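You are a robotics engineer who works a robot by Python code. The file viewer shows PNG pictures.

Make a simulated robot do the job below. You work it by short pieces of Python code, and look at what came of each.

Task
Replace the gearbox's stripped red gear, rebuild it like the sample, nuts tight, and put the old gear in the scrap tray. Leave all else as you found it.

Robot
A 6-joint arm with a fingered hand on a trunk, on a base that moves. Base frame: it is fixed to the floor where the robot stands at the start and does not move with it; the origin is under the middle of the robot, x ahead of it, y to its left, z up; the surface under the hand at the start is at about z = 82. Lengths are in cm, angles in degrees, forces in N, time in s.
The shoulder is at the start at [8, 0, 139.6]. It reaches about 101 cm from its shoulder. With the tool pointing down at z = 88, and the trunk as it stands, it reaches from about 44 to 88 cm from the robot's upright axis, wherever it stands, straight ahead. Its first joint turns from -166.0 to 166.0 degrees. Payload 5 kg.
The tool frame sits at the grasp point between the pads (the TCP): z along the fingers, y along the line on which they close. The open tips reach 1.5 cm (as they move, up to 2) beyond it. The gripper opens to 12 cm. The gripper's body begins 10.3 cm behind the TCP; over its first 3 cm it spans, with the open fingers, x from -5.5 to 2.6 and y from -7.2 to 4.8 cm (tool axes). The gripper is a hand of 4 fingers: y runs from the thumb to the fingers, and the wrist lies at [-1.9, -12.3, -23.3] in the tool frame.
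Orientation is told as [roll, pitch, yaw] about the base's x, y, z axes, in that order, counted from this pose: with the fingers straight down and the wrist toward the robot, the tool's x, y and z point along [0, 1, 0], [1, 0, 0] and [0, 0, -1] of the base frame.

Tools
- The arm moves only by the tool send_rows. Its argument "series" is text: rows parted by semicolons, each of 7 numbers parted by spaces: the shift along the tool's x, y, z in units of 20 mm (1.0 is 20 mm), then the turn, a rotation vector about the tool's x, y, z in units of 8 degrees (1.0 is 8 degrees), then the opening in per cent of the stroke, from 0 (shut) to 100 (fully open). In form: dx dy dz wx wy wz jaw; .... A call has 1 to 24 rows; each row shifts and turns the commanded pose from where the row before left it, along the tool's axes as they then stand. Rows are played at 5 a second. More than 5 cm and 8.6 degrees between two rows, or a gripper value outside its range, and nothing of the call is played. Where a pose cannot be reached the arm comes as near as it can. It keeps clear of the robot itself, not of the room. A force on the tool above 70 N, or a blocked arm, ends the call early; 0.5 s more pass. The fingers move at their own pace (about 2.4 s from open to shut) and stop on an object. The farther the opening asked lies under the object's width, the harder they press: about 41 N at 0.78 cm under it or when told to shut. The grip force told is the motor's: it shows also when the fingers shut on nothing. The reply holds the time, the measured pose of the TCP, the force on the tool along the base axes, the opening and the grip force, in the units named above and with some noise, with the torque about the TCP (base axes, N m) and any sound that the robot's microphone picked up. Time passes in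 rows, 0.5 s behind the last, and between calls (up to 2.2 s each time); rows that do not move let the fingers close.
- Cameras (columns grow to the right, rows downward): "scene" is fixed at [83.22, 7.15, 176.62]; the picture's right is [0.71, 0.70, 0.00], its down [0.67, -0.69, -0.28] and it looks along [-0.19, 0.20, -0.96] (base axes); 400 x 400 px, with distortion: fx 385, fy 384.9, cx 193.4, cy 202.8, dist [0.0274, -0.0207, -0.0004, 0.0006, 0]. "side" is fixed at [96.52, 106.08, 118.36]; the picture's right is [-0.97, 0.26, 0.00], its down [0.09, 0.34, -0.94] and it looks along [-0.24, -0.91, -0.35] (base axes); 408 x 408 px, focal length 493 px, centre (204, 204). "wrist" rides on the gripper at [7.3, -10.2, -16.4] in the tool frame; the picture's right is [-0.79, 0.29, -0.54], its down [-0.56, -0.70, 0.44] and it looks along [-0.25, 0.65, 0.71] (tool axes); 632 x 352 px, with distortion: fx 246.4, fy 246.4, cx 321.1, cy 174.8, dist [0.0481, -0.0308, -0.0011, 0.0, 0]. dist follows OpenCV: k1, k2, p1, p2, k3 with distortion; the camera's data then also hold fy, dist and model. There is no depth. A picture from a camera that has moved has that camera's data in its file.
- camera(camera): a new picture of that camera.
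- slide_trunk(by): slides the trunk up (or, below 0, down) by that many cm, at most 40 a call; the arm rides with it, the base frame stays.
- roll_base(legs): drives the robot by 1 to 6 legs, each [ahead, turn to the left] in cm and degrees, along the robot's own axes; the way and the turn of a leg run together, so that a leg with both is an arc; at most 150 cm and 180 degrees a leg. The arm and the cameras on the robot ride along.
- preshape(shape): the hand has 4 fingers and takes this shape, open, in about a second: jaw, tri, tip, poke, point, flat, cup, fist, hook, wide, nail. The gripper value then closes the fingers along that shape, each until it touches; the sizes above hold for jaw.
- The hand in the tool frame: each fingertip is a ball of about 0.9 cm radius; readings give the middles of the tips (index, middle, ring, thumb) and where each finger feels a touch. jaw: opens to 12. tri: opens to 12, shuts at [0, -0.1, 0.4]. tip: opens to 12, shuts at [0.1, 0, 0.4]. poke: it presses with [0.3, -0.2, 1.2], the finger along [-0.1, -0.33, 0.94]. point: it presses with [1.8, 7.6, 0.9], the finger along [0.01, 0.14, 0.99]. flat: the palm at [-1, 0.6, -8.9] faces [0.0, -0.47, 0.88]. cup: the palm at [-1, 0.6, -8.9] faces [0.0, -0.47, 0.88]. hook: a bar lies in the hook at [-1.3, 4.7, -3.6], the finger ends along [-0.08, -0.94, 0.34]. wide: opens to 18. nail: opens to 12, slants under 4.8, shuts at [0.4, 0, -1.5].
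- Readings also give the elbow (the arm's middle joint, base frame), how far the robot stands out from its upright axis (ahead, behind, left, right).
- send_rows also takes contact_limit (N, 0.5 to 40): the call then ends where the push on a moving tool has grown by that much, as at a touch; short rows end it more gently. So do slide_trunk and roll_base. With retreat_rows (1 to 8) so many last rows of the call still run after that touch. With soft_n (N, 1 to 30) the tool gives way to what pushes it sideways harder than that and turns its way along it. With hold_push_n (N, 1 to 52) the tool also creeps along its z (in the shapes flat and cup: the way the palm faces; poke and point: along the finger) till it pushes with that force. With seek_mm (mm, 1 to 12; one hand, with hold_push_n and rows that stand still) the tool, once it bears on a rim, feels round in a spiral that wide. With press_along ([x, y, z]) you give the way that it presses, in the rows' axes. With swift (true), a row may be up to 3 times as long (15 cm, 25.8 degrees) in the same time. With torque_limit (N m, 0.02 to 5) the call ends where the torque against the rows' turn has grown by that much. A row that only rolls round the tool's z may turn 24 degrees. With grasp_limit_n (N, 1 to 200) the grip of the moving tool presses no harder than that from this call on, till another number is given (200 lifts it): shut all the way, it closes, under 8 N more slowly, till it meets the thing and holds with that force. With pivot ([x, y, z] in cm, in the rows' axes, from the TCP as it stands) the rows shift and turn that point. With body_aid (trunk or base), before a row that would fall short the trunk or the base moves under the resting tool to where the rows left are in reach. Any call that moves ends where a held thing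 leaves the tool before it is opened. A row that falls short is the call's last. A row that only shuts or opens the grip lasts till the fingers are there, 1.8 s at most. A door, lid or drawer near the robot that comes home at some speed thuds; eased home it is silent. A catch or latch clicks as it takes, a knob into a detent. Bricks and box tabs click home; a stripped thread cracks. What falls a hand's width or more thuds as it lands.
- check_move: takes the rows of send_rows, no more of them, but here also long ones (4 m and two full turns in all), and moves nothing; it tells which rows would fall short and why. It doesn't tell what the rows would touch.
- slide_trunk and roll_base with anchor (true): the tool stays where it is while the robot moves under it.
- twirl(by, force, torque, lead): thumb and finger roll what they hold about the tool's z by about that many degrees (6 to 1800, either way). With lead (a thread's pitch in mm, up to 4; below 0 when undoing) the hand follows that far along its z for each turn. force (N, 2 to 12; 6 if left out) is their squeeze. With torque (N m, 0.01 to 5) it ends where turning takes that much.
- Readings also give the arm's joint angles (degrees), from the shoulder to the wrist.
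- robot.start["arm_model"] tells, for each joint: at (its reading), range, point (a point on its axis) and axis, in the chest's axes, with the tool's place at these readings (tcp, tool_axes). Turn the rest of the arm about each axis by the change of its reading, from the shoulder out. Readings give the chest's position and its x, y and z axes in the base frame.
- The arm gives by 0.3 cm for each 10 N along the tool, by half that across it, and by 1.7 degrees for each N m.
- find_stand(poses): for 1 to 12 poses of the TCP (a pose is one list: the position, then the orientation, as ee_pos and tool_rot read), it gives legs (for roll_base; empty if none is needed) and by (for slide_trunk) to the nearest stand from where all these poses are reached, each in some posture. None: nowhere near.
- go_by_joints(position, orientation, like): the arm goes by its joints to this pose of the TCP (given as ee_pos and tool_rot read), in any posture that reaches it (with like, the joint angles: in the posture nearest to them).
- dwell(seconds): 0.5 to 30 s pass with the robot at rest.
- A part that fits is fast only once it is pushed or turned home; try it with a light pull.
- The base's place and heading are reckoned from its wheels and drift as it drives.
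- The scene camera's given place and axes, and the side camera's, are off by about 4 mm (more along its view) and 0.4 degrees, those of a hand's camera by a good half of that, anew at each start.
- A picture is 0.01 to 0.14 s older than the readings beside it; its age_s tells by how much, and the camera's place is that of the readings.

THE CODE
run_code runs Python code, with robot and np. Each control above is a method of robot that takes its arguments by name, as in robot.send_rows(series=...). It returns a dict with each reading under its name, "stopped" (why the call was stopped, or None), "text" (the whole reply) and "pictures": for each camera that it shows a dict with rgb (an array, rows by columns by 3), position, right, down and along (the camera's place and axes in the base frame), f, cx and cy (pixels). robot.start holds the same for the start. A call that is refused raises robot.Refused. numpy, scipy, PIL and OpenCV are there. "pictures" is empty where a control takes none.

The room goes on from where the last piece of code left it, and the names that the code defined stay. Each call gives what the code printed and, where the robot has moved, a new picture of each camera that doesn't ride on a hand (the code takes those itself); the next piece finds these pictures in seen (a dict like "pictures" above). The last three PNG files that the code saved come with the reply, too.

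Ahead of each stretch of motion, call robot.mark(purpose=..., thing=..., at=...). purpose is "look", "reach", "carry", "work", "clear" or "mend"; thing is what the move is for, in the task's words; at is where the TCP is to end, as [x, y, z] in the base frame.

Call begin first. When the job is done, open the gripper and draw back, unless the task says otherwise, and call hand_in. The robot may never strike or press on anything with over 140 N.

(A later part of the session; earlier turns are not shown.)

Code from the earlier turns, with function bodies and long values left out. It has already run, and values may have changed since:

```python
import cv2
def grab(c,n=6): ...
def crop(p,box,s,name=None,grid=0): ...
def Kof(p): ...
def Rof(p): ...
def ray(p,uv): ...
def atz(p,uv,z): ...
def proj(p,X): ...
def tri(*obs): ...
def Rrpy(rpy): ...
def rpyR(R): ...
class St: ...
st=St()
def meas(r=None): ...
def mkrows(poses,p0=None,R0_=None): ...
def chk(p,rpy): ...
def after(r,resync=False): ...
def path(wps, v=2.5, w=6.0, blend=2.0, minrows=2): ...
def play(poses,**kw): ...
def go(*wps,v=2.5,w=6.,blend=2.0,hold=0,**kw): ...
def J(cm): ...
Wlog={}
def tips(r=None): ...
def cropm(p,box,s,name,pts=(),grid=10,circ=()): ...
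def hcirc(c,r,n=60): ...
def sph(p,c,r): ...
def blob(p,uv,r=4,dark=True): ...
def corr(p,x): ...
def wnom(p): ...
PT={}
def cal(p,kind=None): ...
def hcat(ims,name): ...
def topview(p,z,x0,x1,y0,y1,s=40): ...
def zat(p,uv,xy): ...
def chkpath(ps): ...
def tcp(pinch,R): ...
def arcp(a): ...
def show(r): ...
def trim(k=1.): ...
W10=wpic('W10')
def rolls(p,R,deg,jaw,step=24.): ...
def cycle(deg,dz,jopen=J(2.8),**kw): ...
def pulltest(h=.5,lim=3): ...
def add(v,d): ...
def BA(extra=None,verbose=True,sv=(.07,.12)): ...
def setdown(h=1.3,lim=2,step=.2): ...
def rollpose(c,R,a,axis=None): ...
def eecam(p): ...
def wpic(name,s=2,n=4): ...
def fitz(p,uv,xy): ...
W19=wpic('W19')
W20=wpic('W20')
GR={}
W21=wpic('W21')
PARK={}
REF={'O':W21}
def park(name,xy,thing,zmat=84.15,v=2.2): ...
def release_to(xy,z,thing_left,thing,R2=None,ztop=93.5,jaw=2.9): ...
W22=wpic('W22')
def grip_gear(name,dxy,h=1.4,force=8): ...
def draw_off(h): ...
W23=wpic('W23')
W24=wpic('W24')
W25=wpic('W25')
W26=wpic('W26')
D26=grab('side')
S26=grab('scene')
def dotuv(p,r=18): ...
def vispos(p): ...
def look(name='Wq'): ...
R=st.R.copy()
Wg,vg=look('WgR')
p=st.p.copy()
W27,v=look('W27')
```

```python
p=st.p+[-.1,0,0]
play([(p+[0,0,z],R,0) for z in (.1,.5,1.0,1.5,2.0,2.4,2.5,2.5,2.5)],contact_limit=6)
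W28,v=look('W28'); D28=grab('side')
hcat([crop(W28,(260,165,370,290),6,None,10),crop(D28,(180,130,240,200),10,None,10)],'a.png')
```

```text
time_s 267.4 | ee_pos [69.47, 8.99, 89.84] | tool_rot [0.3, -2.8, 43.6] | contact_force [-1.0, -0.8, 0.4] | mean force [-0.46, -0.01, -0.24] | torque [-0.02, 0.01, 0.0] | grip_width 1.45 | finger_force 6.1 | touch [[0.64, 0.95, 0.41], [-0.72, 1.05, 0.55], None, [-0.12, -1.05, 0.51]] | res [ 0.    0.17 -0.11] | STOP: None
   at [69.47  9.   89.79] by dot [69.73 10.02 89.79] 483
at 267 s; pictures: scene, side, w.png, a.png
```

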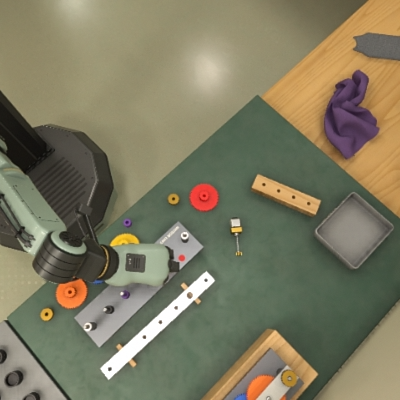

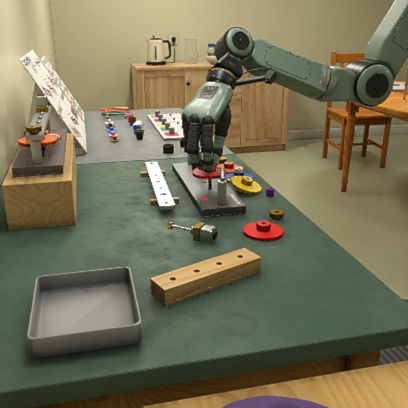

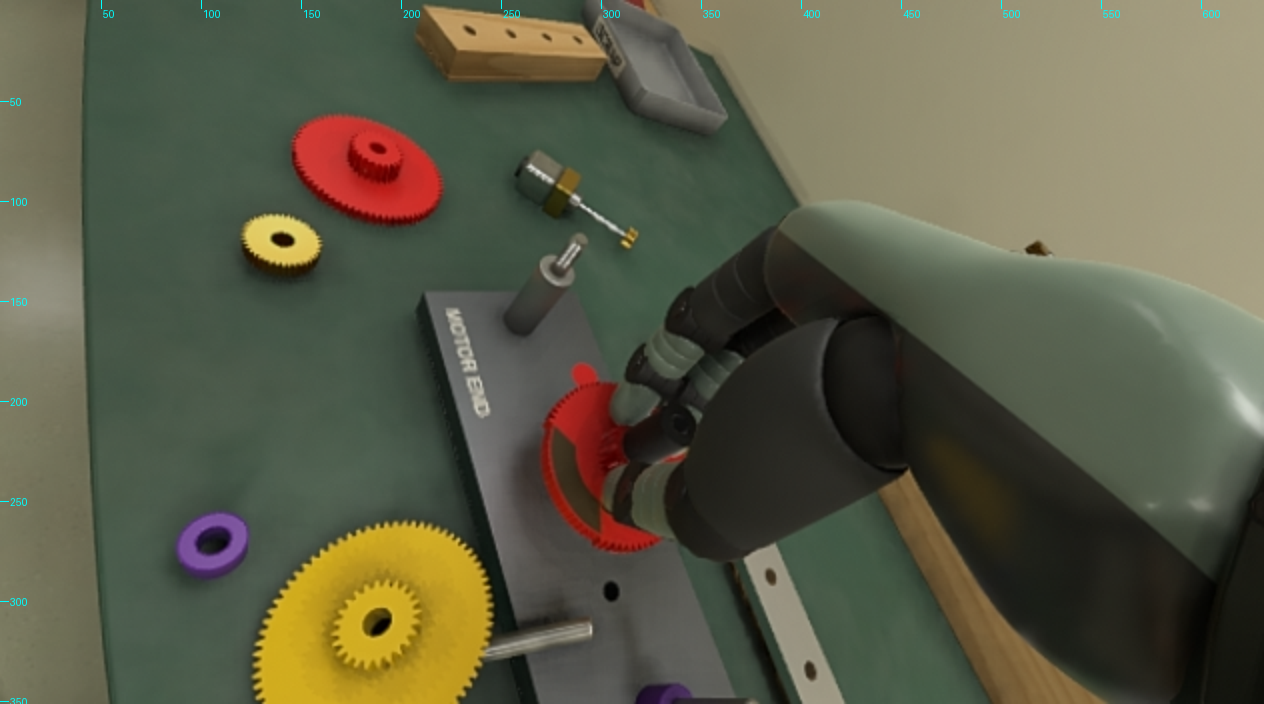

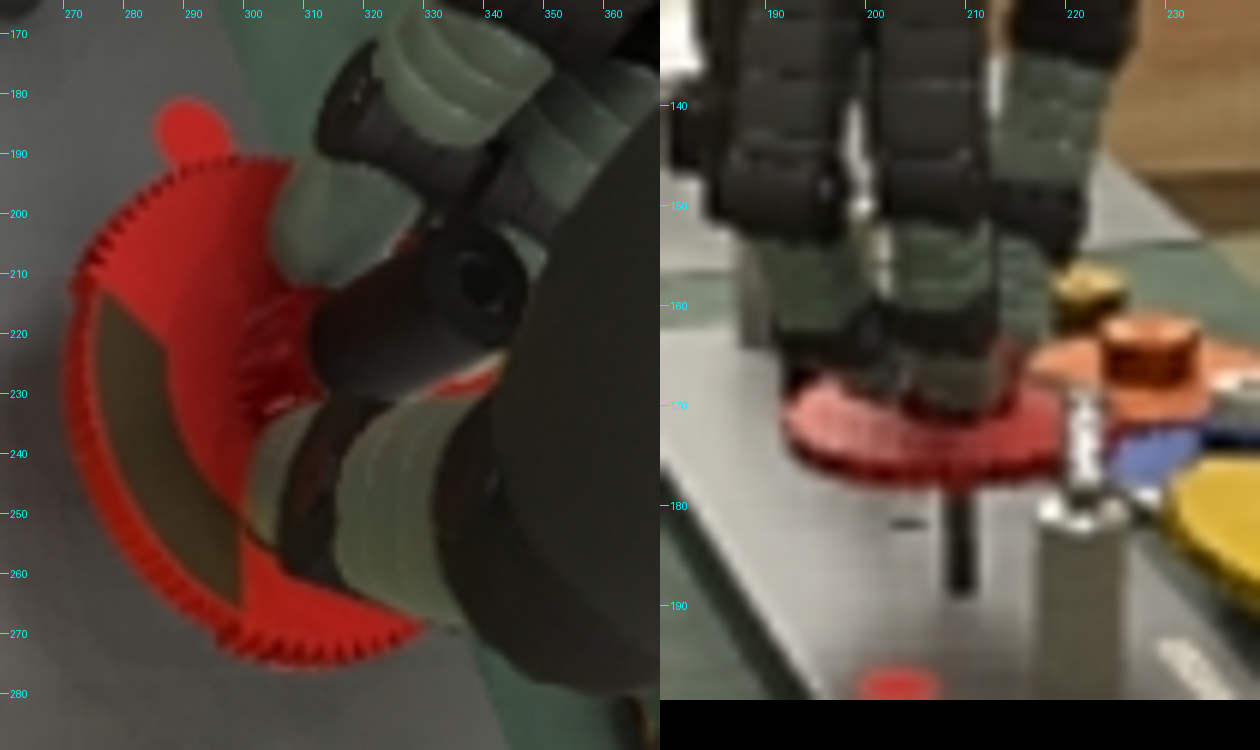

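```python
def holepos(p,guess):
    uv=proj(cal(p),guess)[0]; uv=blob(p,uv,8); uv=blob(p,uv,8); return atz(cal(p),uv,84.0)
hY0=np.r_[PT['sY'][:2],84.0]
hs={n:holepos(p,hY0) for n,p in[('W26',W26),('grip',Wg),('W27',W27),('W28',W28)]}
hm=np.mean(list(hs.values()),0); print(hm)
for (n,h),p in zip(hs.items(),[W26,Wg,W27,W28]): print(n,h.round(2),'tcp by hole',(p['ee'][0]+hm-h).round(2))
drift=(W28['ee'][0]-hs['W28'])-(Wg['ee'][0]-hs['grip']); print(drift)
cor=np.clip(-drift[:2]*.8,-.2,.2)
p=st.p+[cor[0],cor[1],0]
play([(p+[0,0,z],R,0) for z in (.1,.5,1.0,1.5,2.0,2.5,3.0,3.5,3.8,3.8,3.8)],contact_limit=6)
W29=wpic('W29'); D29=grab('side',8); print(W29['ee'][0]-holepos(W29,hY0)+hm)
hcat([crop(W29,(260,165,370,290),6,None,10),cropm(cal(D29),(180,130,240,200),10,'a.png',[np.r_[PT['sR'][:2],90.1]])],'a.png')
```

```text
[69.29818252  4.19691291 84.        ]
W26 [69.27  4.27 84.  ] tcp by hole [69.41  9.2  86.87]
grip [69.35  4.15 84.  ] tcp by hole [69.32  8.96 86.45]
W27 [69.26  4.15 84.  ] tcp by hole [69.46  8.93 87.25]
W28 [69.31  4.22 84.  ] tcp by hole [69.46  8.98 89.79]
[0.14163593 0.01268476 3.34002729]
time_s 269.8 | ee_pos [69.32, 9.16, 93.65] | tool_rot [0.3, -2.8, 43.6] | contact_force [0.1, -0.3, -0.9] | mean force [-0.6, 0.22, -0.4] | torque [0.01, 0.0, 0.01] | grip_width 1.44 | finger_force 5.7 | touch [[0.83, 1.06, 0.56], [-0.68, 0.96, 0.49], None, [-0.09, -1.08, 0.48]] | res [-0.03  0.35 -0.1 ] | STOP: None
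[69.37357032  8.99543524 93.68630678]
at 270 s; pictures: scene, side, w.png, a.png
```

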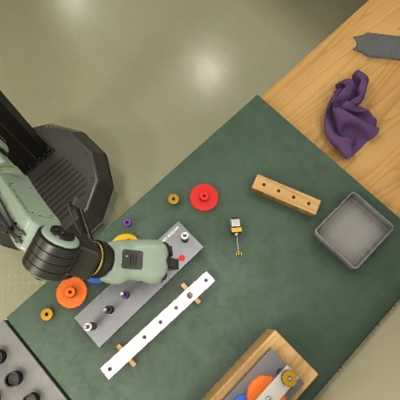

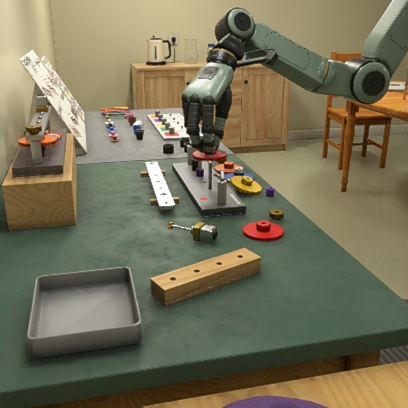

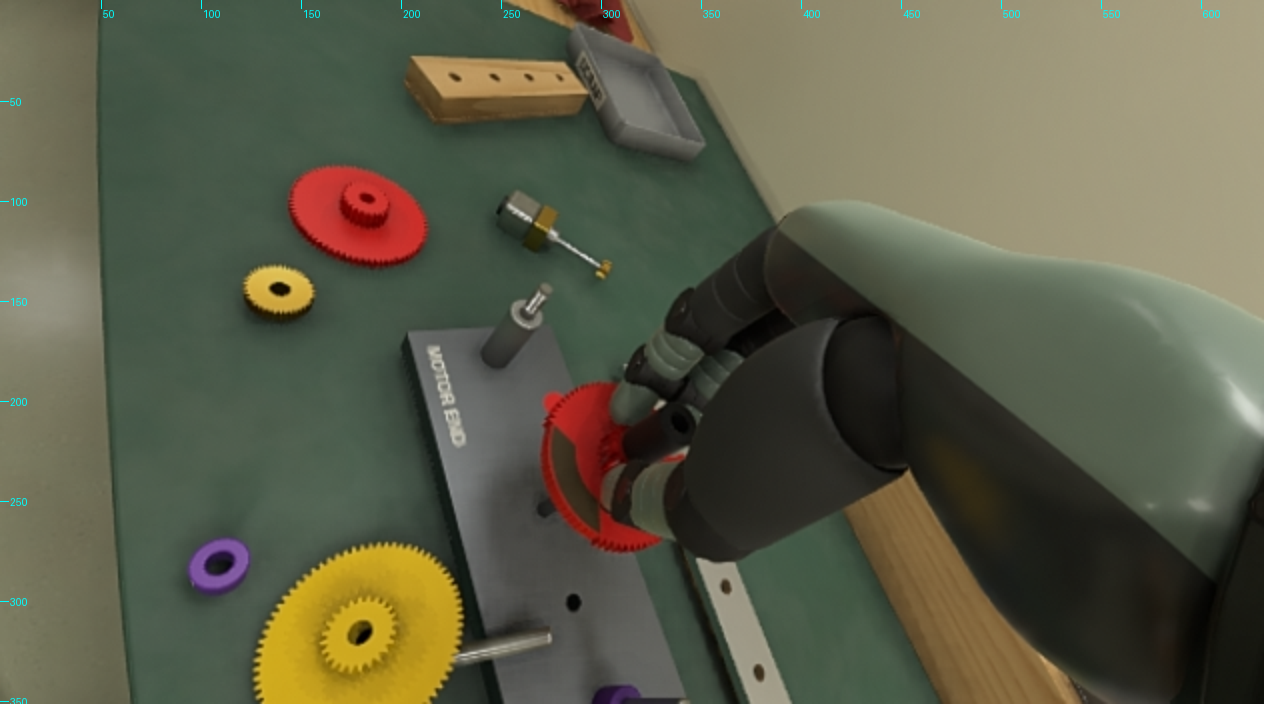

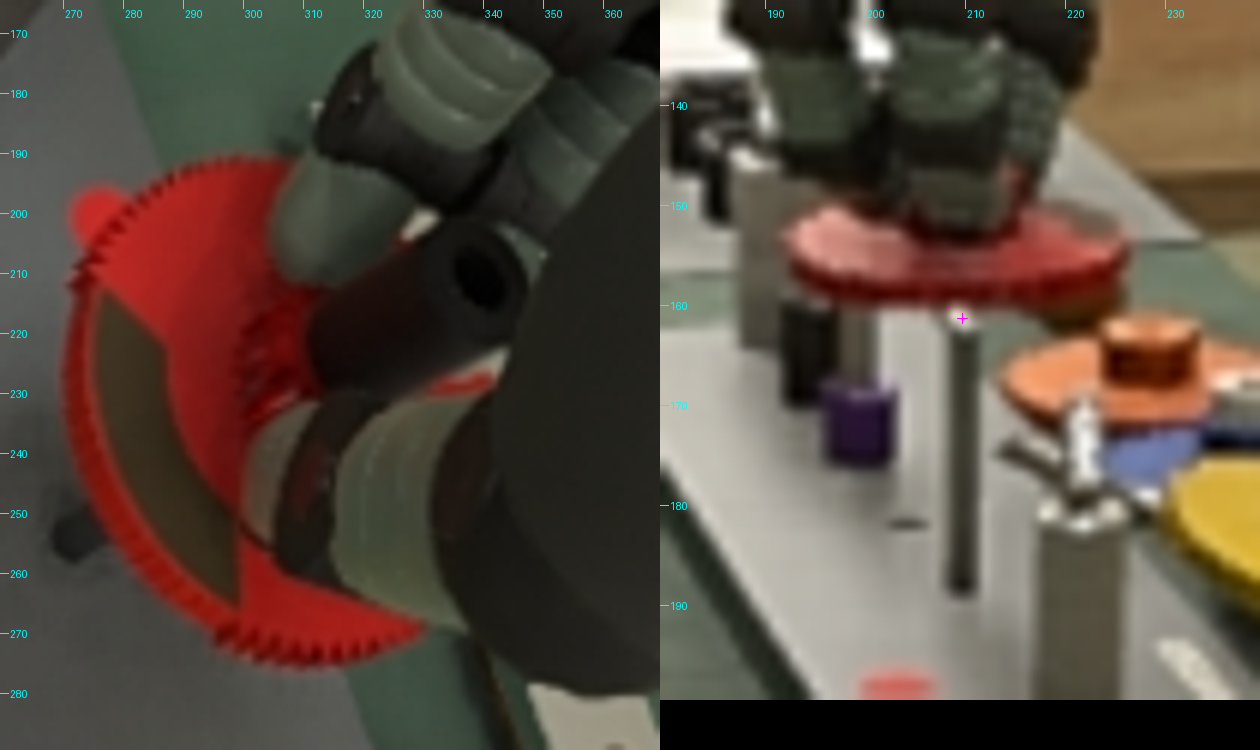

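```python
REF['R']=W29
st.p=st.p+[0,.25,-.05]
p,R=st.p.copy(),st.R.copy()
robot.mark(purpose='carry',thing='stripped red gear with its spacer',at=[61,38.5,84.4])
go(((66,13,94.3),R),((62,24,93),R),((61,38,89),R),((61,38.5,85.0),R),v=2.0,blend=2.5)
r=setdown(1.2,2.5,.2); PARK['R']=(st.p.copy(),R,meas()[0])
Wp=wpic('WpR'); Dp=grab('side'); crop(Dp,(260,190,340,280),8,'a.png',10)
```

```text
time_s 274.2 | ee_pos [60.78, 38.54, 85.01] | tool_rot [0.3, -2.7, 43.6] | contact_force [0.3, -0.8, -1.3] | torque [0.01, -0.02, -0.01] | grip_width 1.48 | finger_force 6.2 | touch [[0.71, 1.06, 0.43], [-0.72, 0.98, 0.51], None, [-0.15, -1.05, 0.53]] | res [-0.22  0.04  0.01] | STOP: None
time_s 275.9 | ee_pos [60.88, 38.34, 84.31] | tool_rot [0.3, -2.8, 43.6] | contact_force [-0.3, 0.2, -0.9] | torque [-0.02, 0.02, 0.05] | grip_width 1.54 | finger_force 6.1 | touch [[0.74, 0.98, 0.43], [-0.68, 1.04, 0.41], None, [-0.14, -1.06, 0.34]] | res [0. 0. 0.] | STOP: stopped in row 6: the force on the tool changed by as much as was asked; the commanded pose now lies on the row's line, as far along as the tool got
at 276 s; pictures: scene, side, w.png, a.png
```

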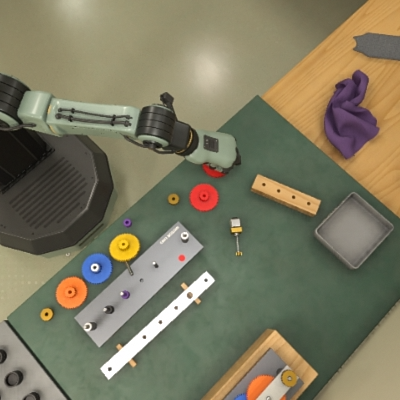

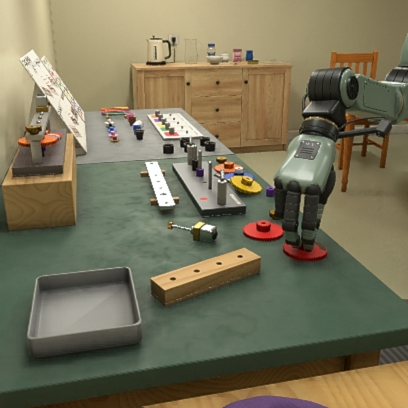

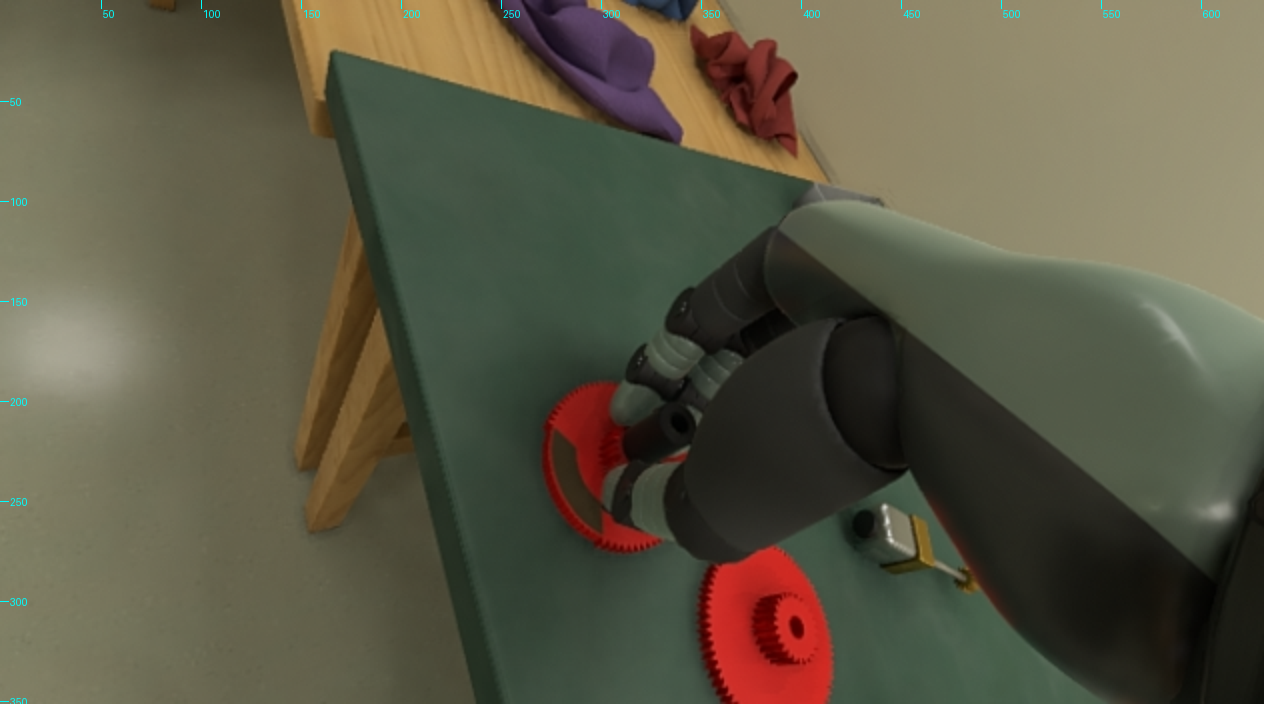

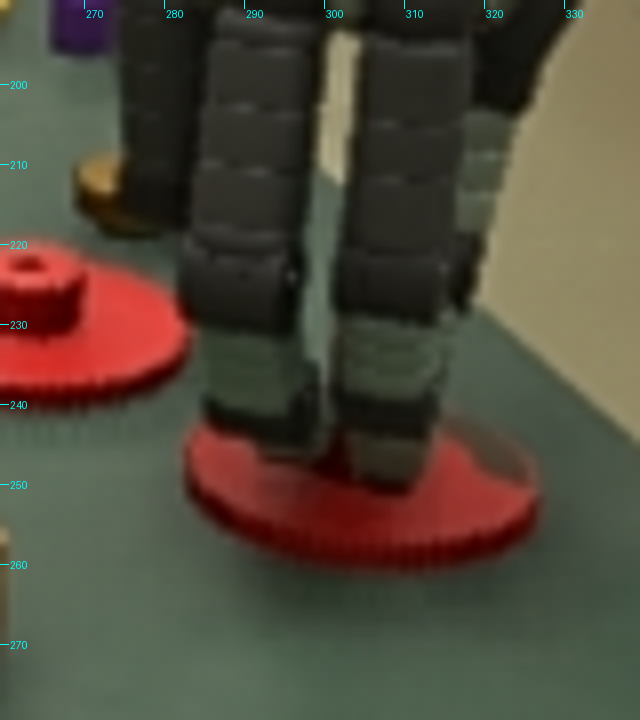

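```python
S30=grab('scene',10); crop(S30,(70,205,170,300),13,'b.png',10)
gN=PT['new']+[.0,-.1,0]
release_to(gN,85.0,'stripped red gear','new red gear',ztop=90.3)
W30=wpic('W30'); e=W30['ee'][0]; print(e)
cropm(cal(W30),(260,170,370,290),7,'a.png',[PT['new']],circ=[hcirc(PT['new'],1.25),hcirc(PT['new']-[0,0,1.2],3.6)])
uv=blob(W30,proj(cal(W30),PT['new'])[0],7); print(uv,atz(cal(W30),uv,84.0))
```

```text
time_s 277.4 | ee_pos [60.93, 38.41, 84.28] | tool_rot [0.3, -2.7, 43.6] | contact_force [0.5, 0.1, 2.5] | torque [0.0, 0.03, 0.04] | grip_width 3.26 | finger_force 0.1 | touch [None, None, None, [0.46, -2.93, 1.56]] | res [0.05 0.07 0.  ] | STOP: None
time_s 279.9 | ee_pos [65.15, 29.65, 85.12] | tool_rot [0.3, -2.8, 43.7] | contact_force [-0.2, 0.1, -0.4] | torque [0.02, -0.02, 0.01] | grip_width 2.9 | finger_force 0.1 | res [ 0.02 -0.04  0.12] | STOP: None
[65.15737086 29.63233783 85.03733098]
(np.float64(314.11), np.float64(227.19)) [65.15274044 29.71517604 84.        ]
at 280 s; pictures: scene, side, b.png, w.png, a.png
```

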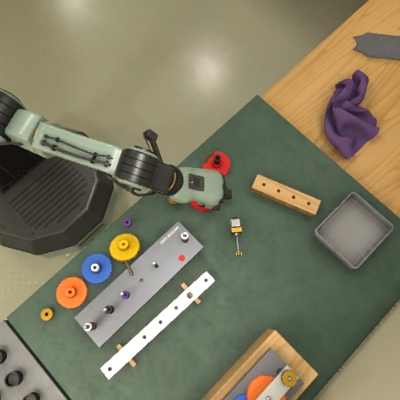

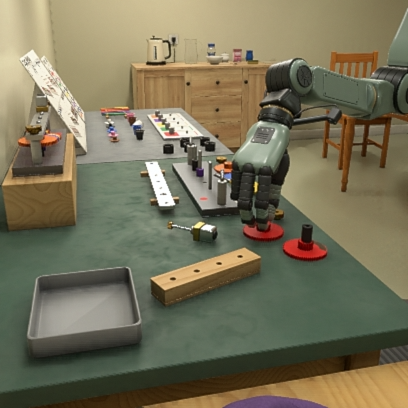

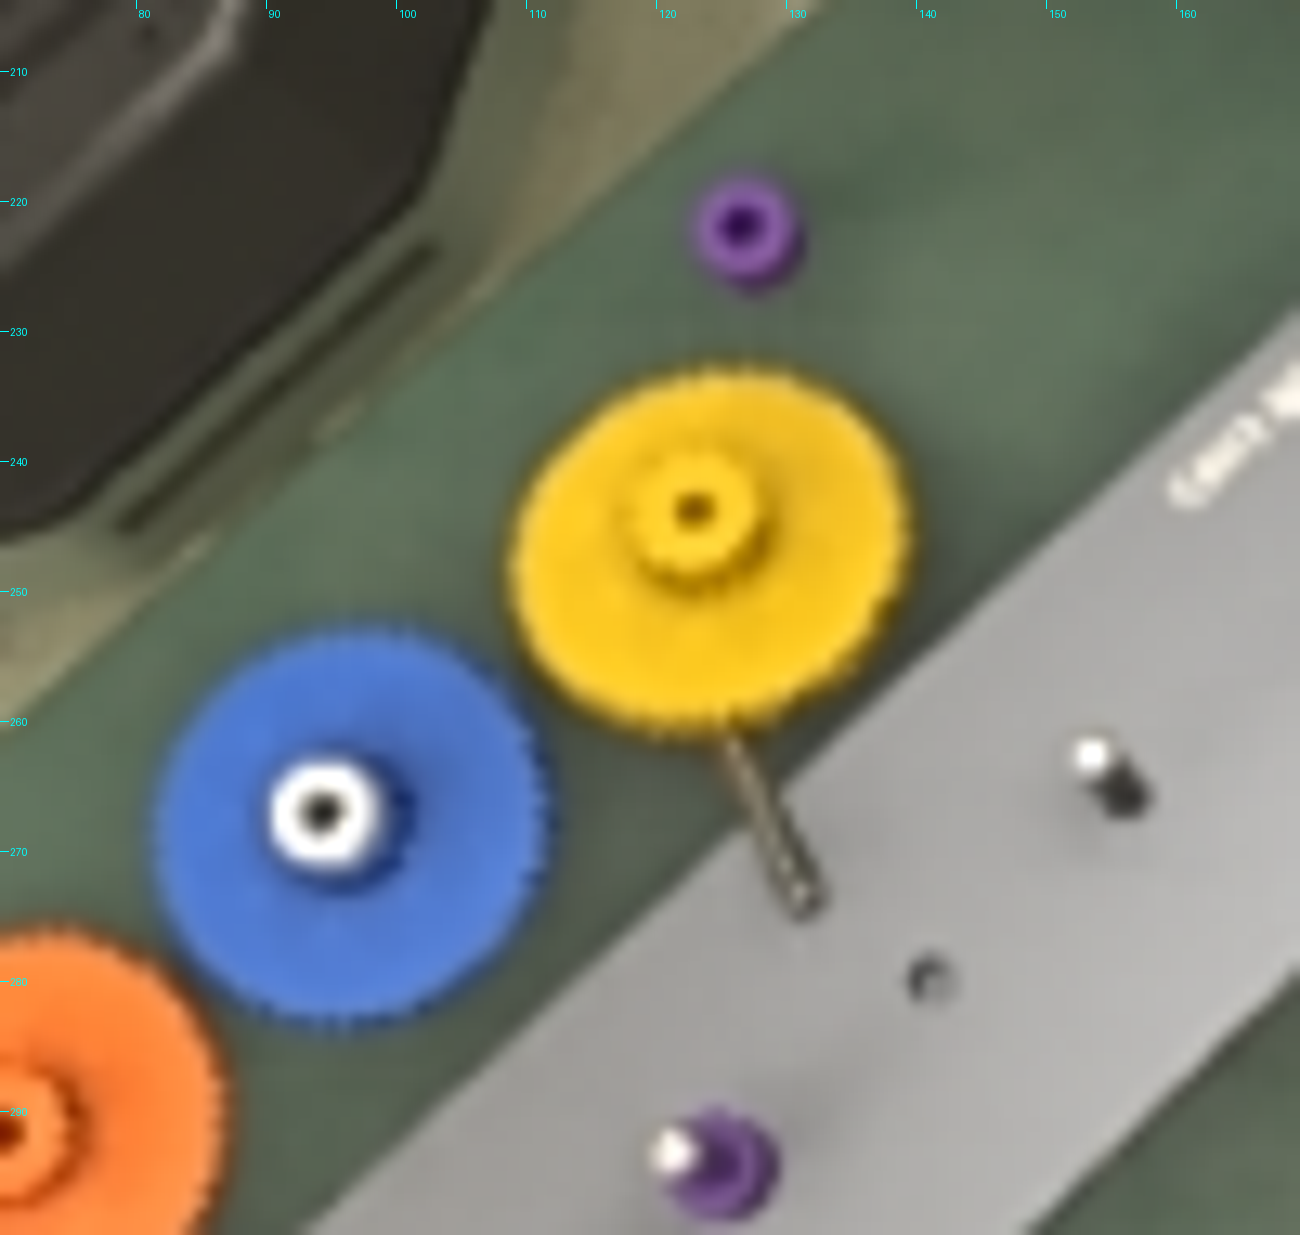

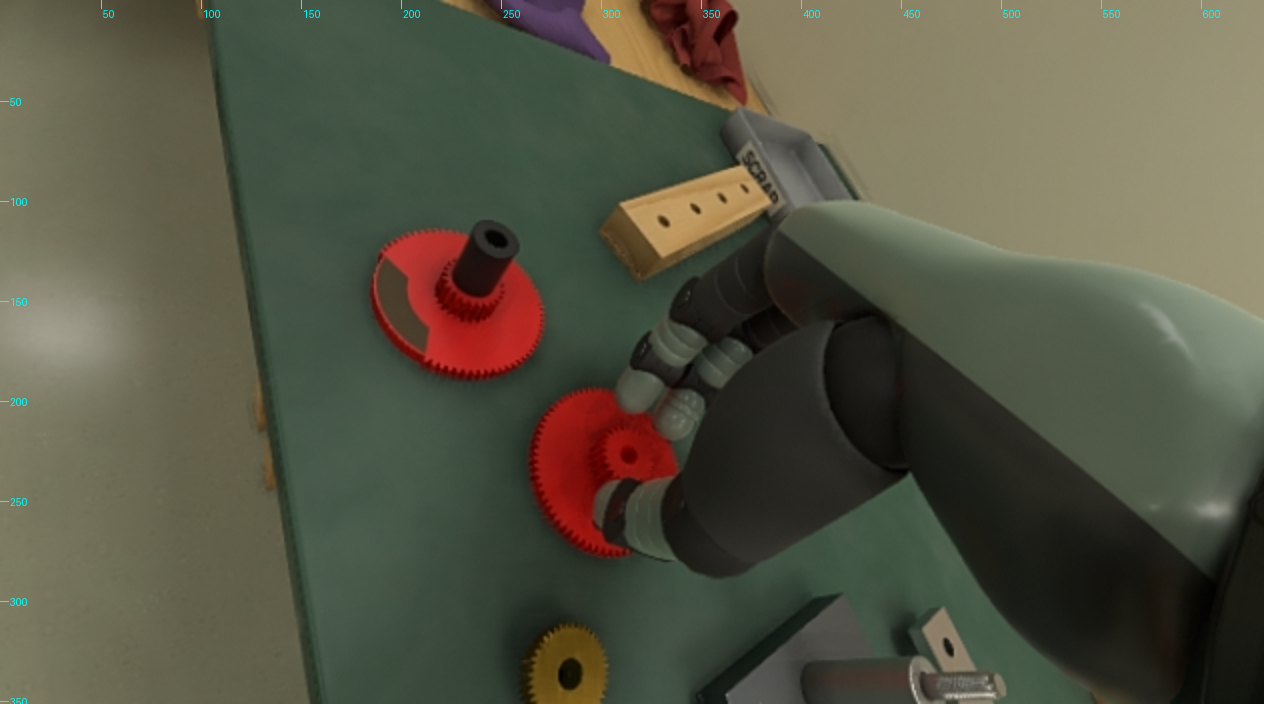

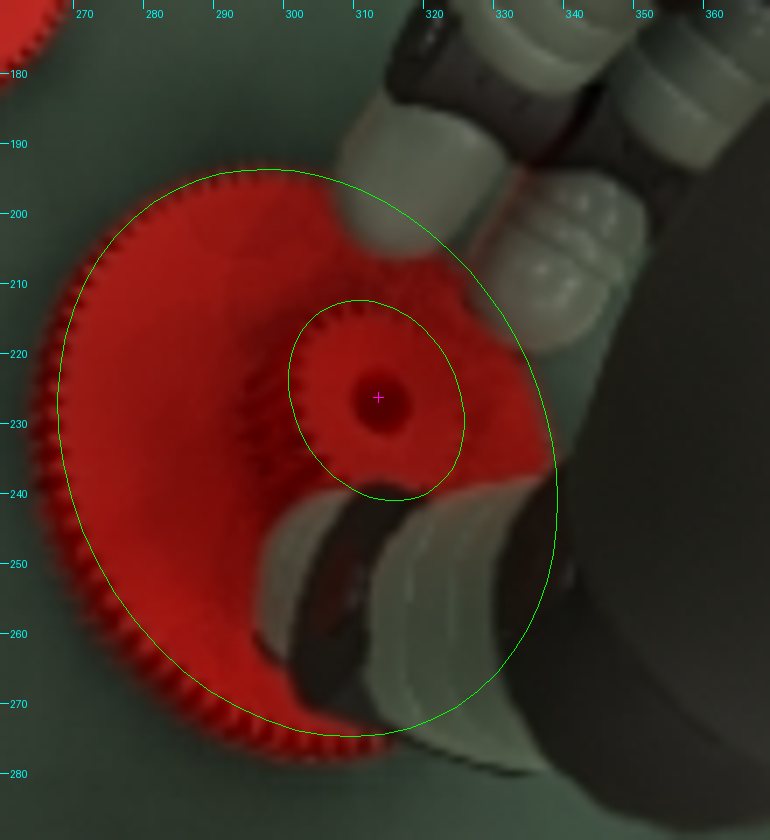

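```python
trim(.6)
p=st.p.copy(); R=st.R.copy(); dz=p[2]-84.33
play([(p-[0,0,z*dz],R,J(2.6)) for z in (.45,.8,1)]+[(p-[0,0,dz],R,0)]*3,grasp_limit_n=7)
print(st.last['fingertips'])
Wg=wpic('WgN')
robot.mark(purpose='carry',thing='new red gear',at=[69.37,9,86.4])
p=st.p.copy()
go((p+[0,0,3],R),((64,20,92.5),R),((66.5,11.5,94),R),((69.35,8.96,93.9),R),((69.35,8.96,93.3),R),v=2.2,blend=1.5)
W31=wpic('W31'); D31=grab('side',8)
def tcp_by_hole(p): return p['ee'][0]-holepos(p,hY0)+hm
print(W31['ee'][0],tcp_by_hole(W31))
def inhand(p,uv,zt):
    c=cal(p); e,R=p['ee']; o=R.T@(c['position']-e); d=R.T@ray(c,uv); return o+d*(zt-o[2])/d[2]
for q in (Wg,W31,W21):
    uv=blob(q,(318.5,222),7); uv=blob(q,uv,7); print(uv,inhand(q,uv,.3).round(2))
hcat([crop(W29,(260,180,350,285),5,None,10),crop(W31,(260,180,350,285),5,None,10),cropm(cal(D31),(185,135,235,195),9,'a.png',[np.r_[PT['sR'][:2],90.1]])],'a.png')
```

```text
time_s 282.1 | ee_pos [65.37, 29.65, 84.34] | tool_rot [0.3, -2.8, 43.6] | contact_force [0.2, 0.2, 3.4] | mean force [-0.14, 0.36, 3.13] | torque [0.02, 0.0, -0.05] | grip_width 1.04 | finger_force 6.6 | touch [[0.87, 0.91, 0.53], [-0.74, 0.9, 0.46], None, [0.0, -1.19, 0.67]] | res [ 0.23 -0.02  0.01] | STOP: None
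[[1.12, 1.47, 0.6], [-1.22, 1.54, 0.48], [-3.26, -0.85, -7.0], [0.0, -1.83, 0.41]]
time_s 285.3 | ee_pos [69.57, 9.17, 93.19] | tool_rot [0.4, -2.8, 43.8] | contact_force [0.6, 0.4, -1.7] | torque [0.01, 0.02, 0.0] | grip_width 1.15 | finger_force 6.8 | touch [[0.77, 0.9, 0.51], [-0.74, 0.87, 0.42], None, [-0.06, -1.0, 0.4]] | res [ 0.22  0.21 -0.11] | STOP: None
[69.57097243  9.22720366 93.27544139] [69.56153484  9.15836948 93.27544139]
(np.float64(318.46), np.float64(226.67)) [ 0.03 -0.18  0.3 ]
(np.float64(317.61), np.float64(230.55)) [-0.02 -0.53  0.3 ]
(np.float64(318.45), np.float64(222.34)) [0.16 0.16 0.3 ]
at 285 s; pictures: scene, side, w.png, a.png
```

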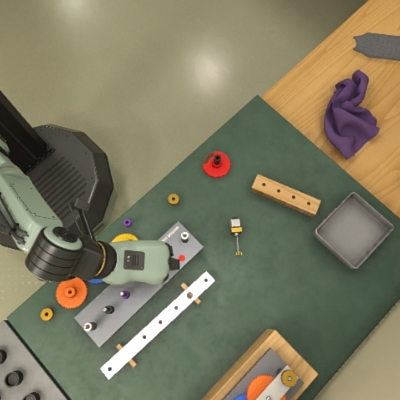

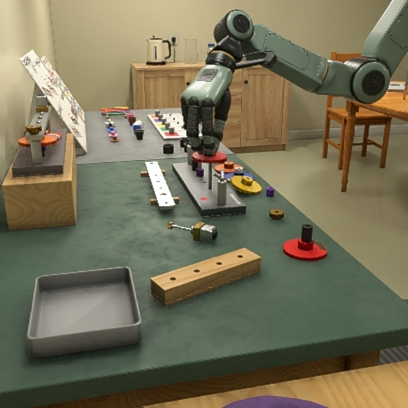

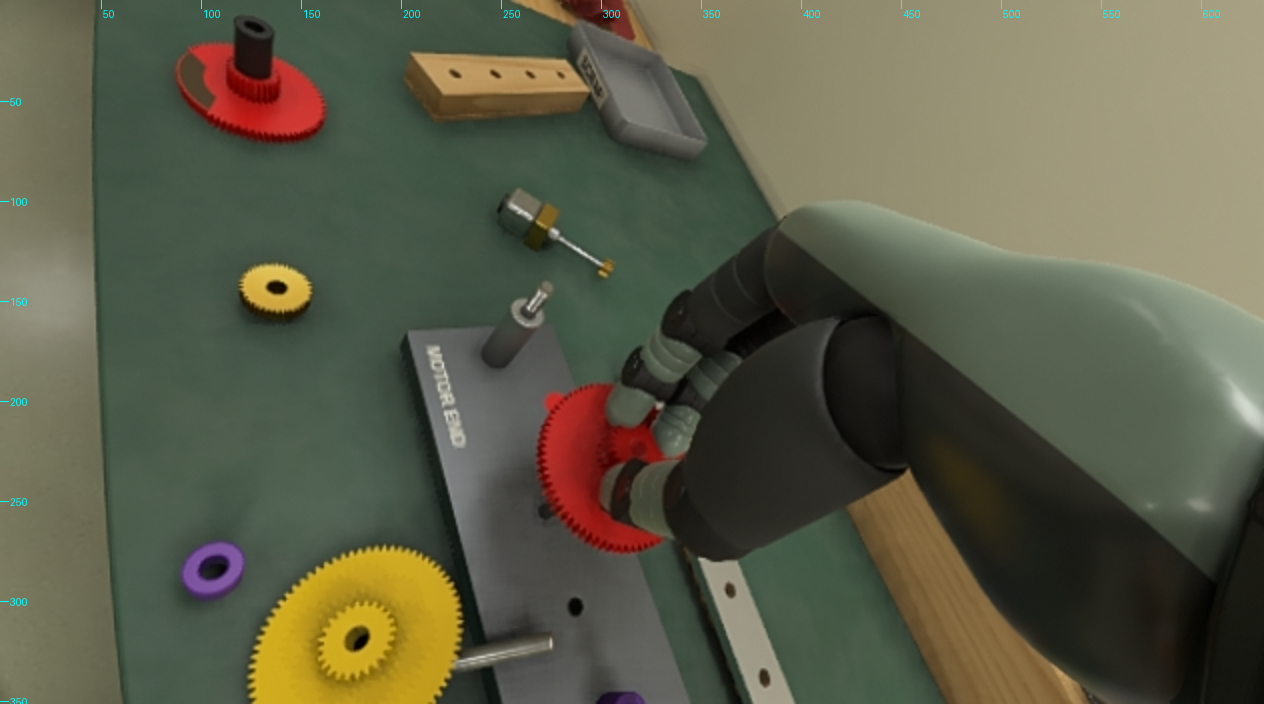

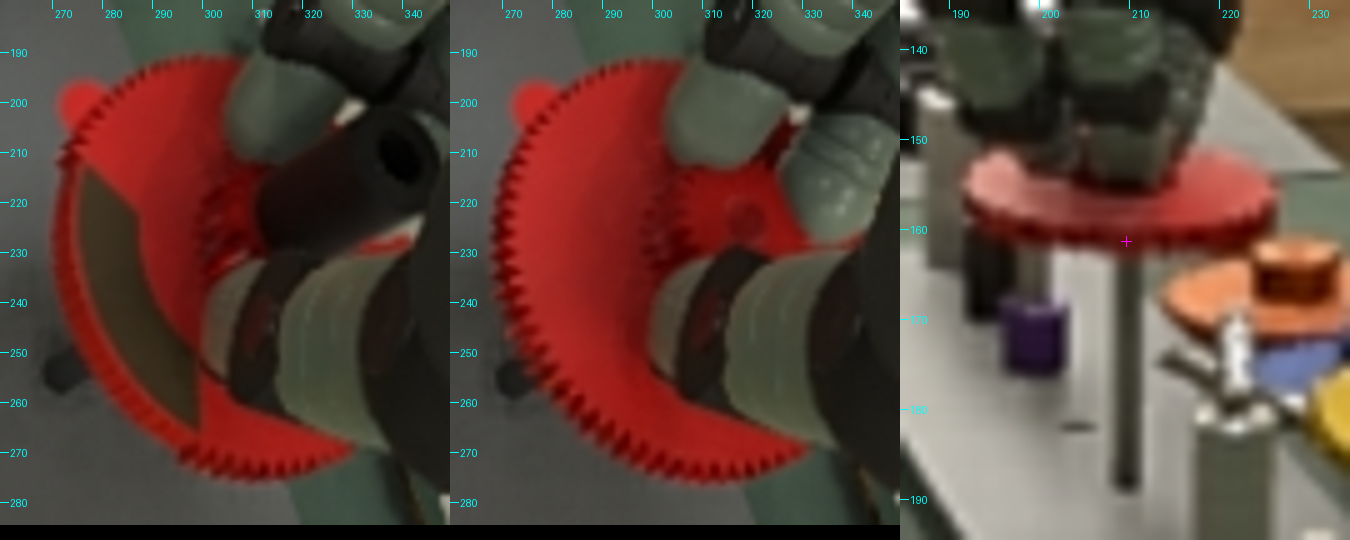

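```python
robot.mark(purpose='work',thing='new red gear',at=[69.45,9,86.4])
p=st.p+[-.09,-.15,0]; R=st.R.copy()
r=play([(p-[0,0,z],R,0) for z in (.3,.6,.85,1.05,1.25,1.45,1.65,1.9,2.2,2.5,2.5,2.5)],contact_limit=3)
W32=wpic('W32'); D32=grab('side',8); print(W32['ee'][0],tcp_by_hole(W32))
hcat([crop(W32,(260,180,350,285),6,None,10),cropm(cal(D32),(185,135,235,195),10,'a.png',[np.r_[PT['sR'][:2],90.1]])],'a.png')
```

```text
time_s 286.8 | ee_pos [69.61, 9.02, 92.41] | tool_rot [0.3, -2.7, 43.7] | contact_force [0.6, 0.0, 1.4] | torque [-0.02, 0.02, -0.05] | grip_width 1.16 | finger_force 6.6 | touch [[0.75, 0.88, 0.47], [-0.69, 0.84, 0.38], None, [-0.01, -1.11, 0.36]] | res [0. 0. 0.] | STOP: stopped in row 5: the force on the tool changed by as much as was asked; the commanded pose now lies on the row's line, as far along as the tool got
[69.5497098   8.93708332 92.34719247] [69.66493777  8.91543386 92.34719247]
at 287 s; pictures: scene, side, w.png, a.png
```

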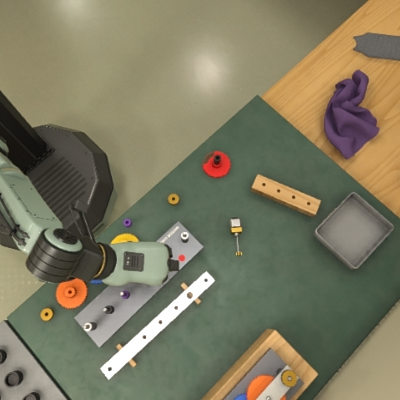

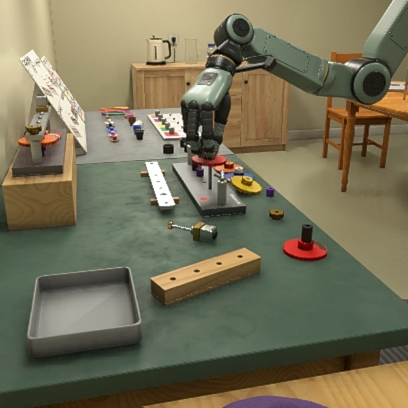

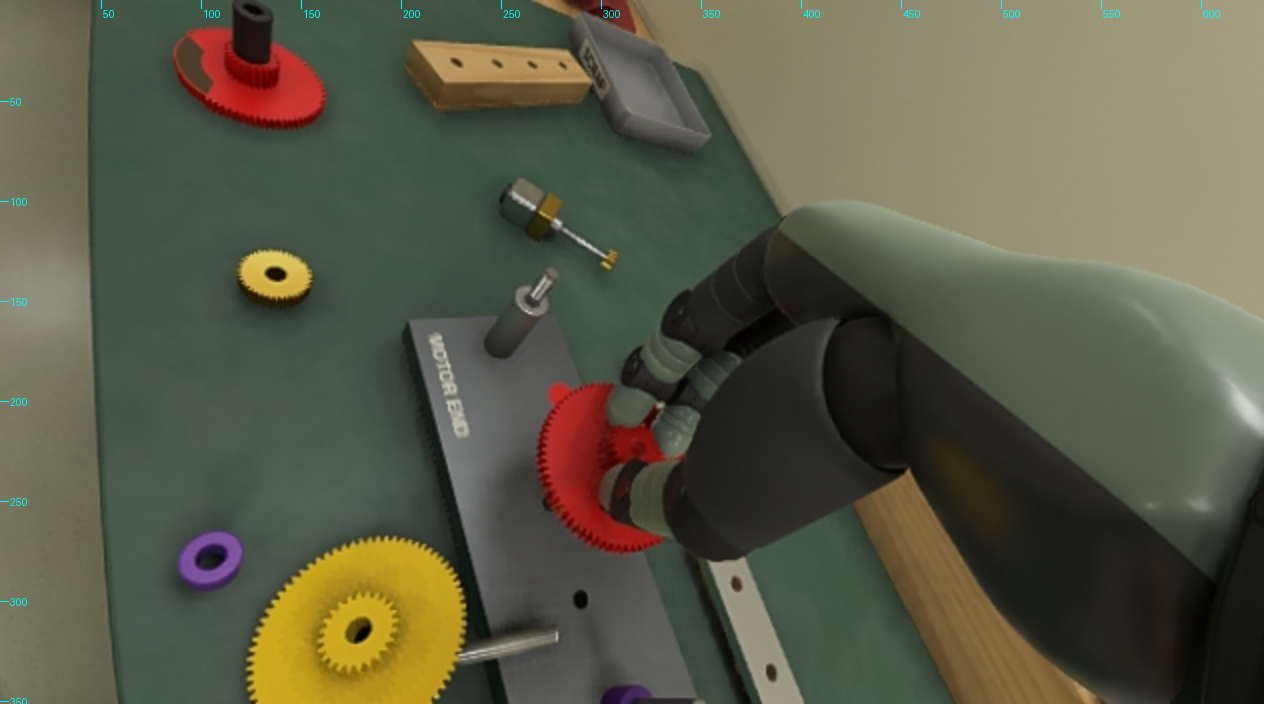

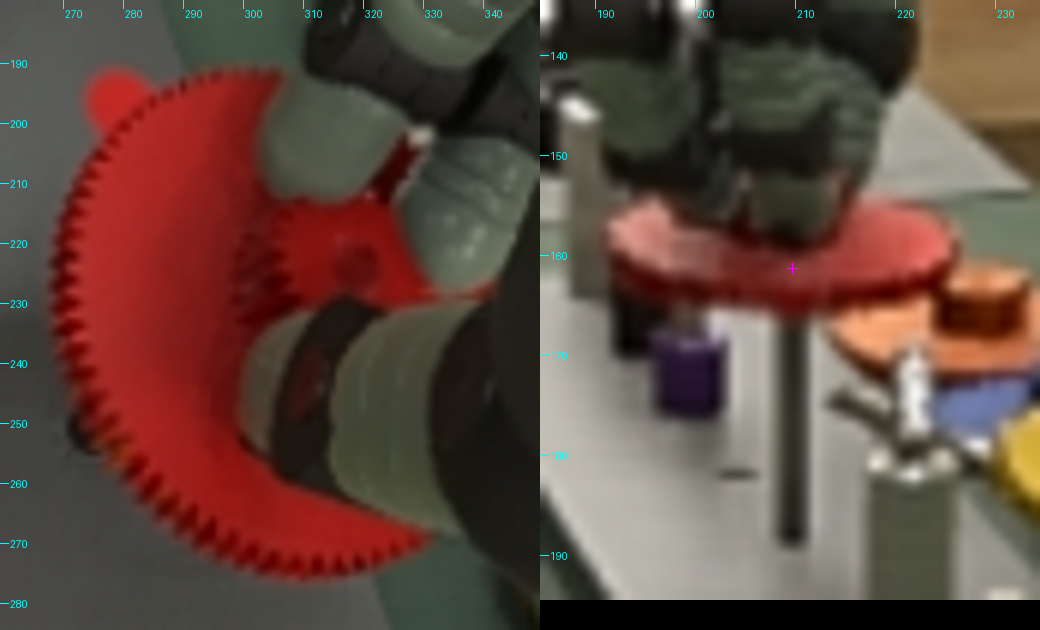

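```python
p=st.p+[-.2,.05,0]; R=st.R.copy()
r=play([(st.p+[0,0,.08],R,0),(p+[0,0,.08],R,0),(p+[0,0,.08],R,0)]+[(p-[0,0,z],R,0) for z in (.05,.2,.35,.5,.7,1.0,1.3,1.3,1.3)],contact_limit=4)
W32=wpic('W32'); D32=grab('side',8); print(W32['ee'][0],tcp_by_hole(W32))
hcat([crop(W32,(260,180,350,285),6,None,10),cropm(cal(D32),(185,135,235,195),10,'a.png',[np.r_[PT['sR'][:2],90.1]])],'a.png')
```

```text
time_s 289.4 | ee_pos [69.25, 8.99, 91.01] | tool_rot [0.3, -2.7, 43.7] | contact_force [-0.7, -0.4, 0.2] | mean force [-0.45, 0.08, -0.72] | torque [0.0, 0.0, 0.0] | grip_width 1.16 | finger_force 6.8 | touch [[0.84, 0.9, 0.51], [-0.72, 0.92, 0.4], None, [-0.01, -1.01, 0.45]] | res [-0.16 -0.08 -0.1 ] | STOP: None
[69.30215442  8.9243771  91.10180627] [69.30770749  8.87671937 91.10180627]
at 289 s; pictures: scene, side, w.png, a.png
```

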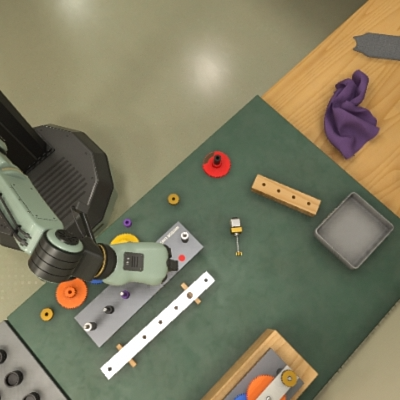

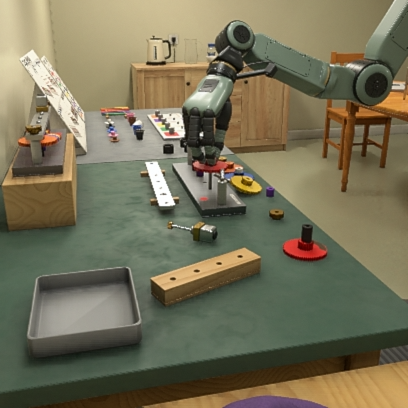

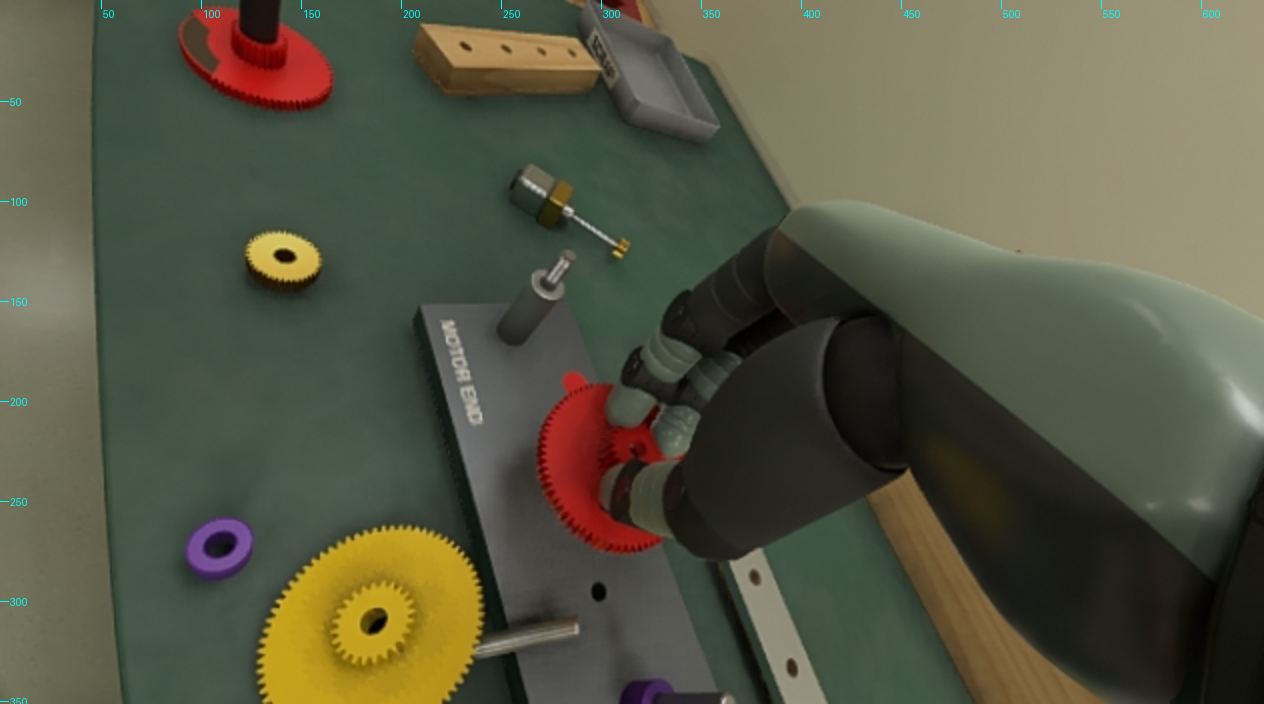

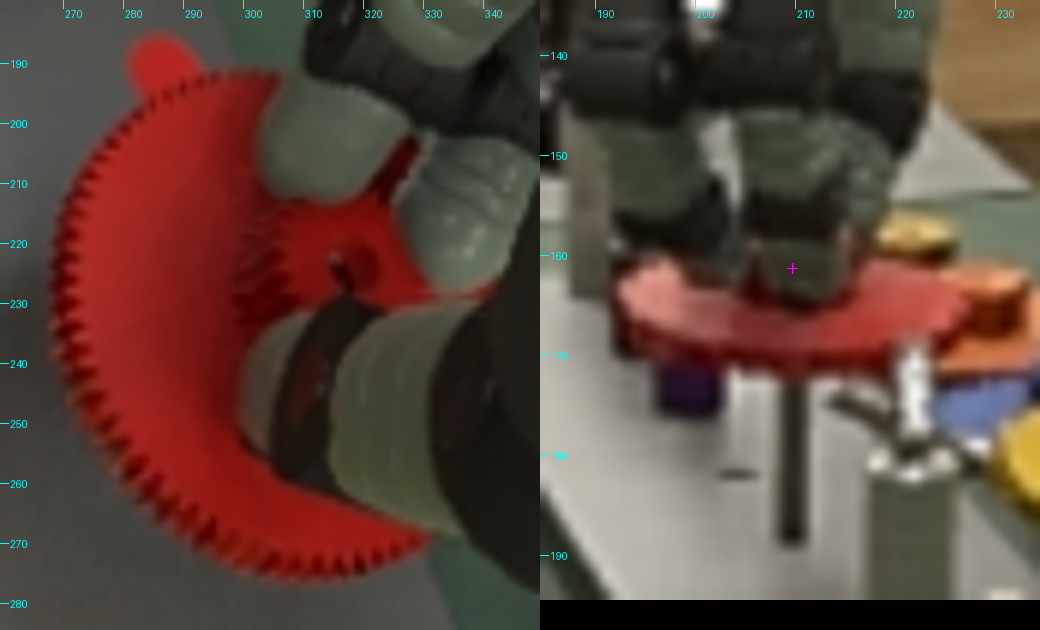

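```python
p=st.p+[.03,.03,0]; R=st.R.copy()
r=play([(p-[0,0,z],R,0) for z in (.4,.9,1.4,1.9,2.4,2.9,3.4,3.9,4.3,4.6,4.8,5.0,5.2,5.4)],contact_limit=6)
W33=wpic('W33'); D33=grab('side',8); print(W33['ee'][0],tcp_by_hole(W33))
hcat([crop(W33,(260,180,350,285),5,None,10),crop(D33,(185,165,235,205),9,None,10),crop(D26,(185,165,235,205),9,None,10)],'a.png')
```

```text
time_s 292.8 | ee_pos [69.23, 8.87, 86.39] | tool_rot [0.3, -2.7, 43.7] | contact_force [2.9, -2.2, 1.1] | torque [-0.02, -0.02, -0.02] | grip_width 1.16 | finger_force 7.2 | touch [[0.9, 0.84, 0.56], [-0.67, 0.89, 0.41], None, [0.08, -1.04, 0.54]] | res [0. 0. 0.] | STOP: stopped in row 14: the force on the tool changed by as much as was asked; the commanded pose now lies on the row's line, as far along as the tool got
[69.29207073  8.91713019 86.31738402] [69.3638844   8.9390322  86.31738402]
at 293 s; pictures: scene, side, w.png, a.png
```

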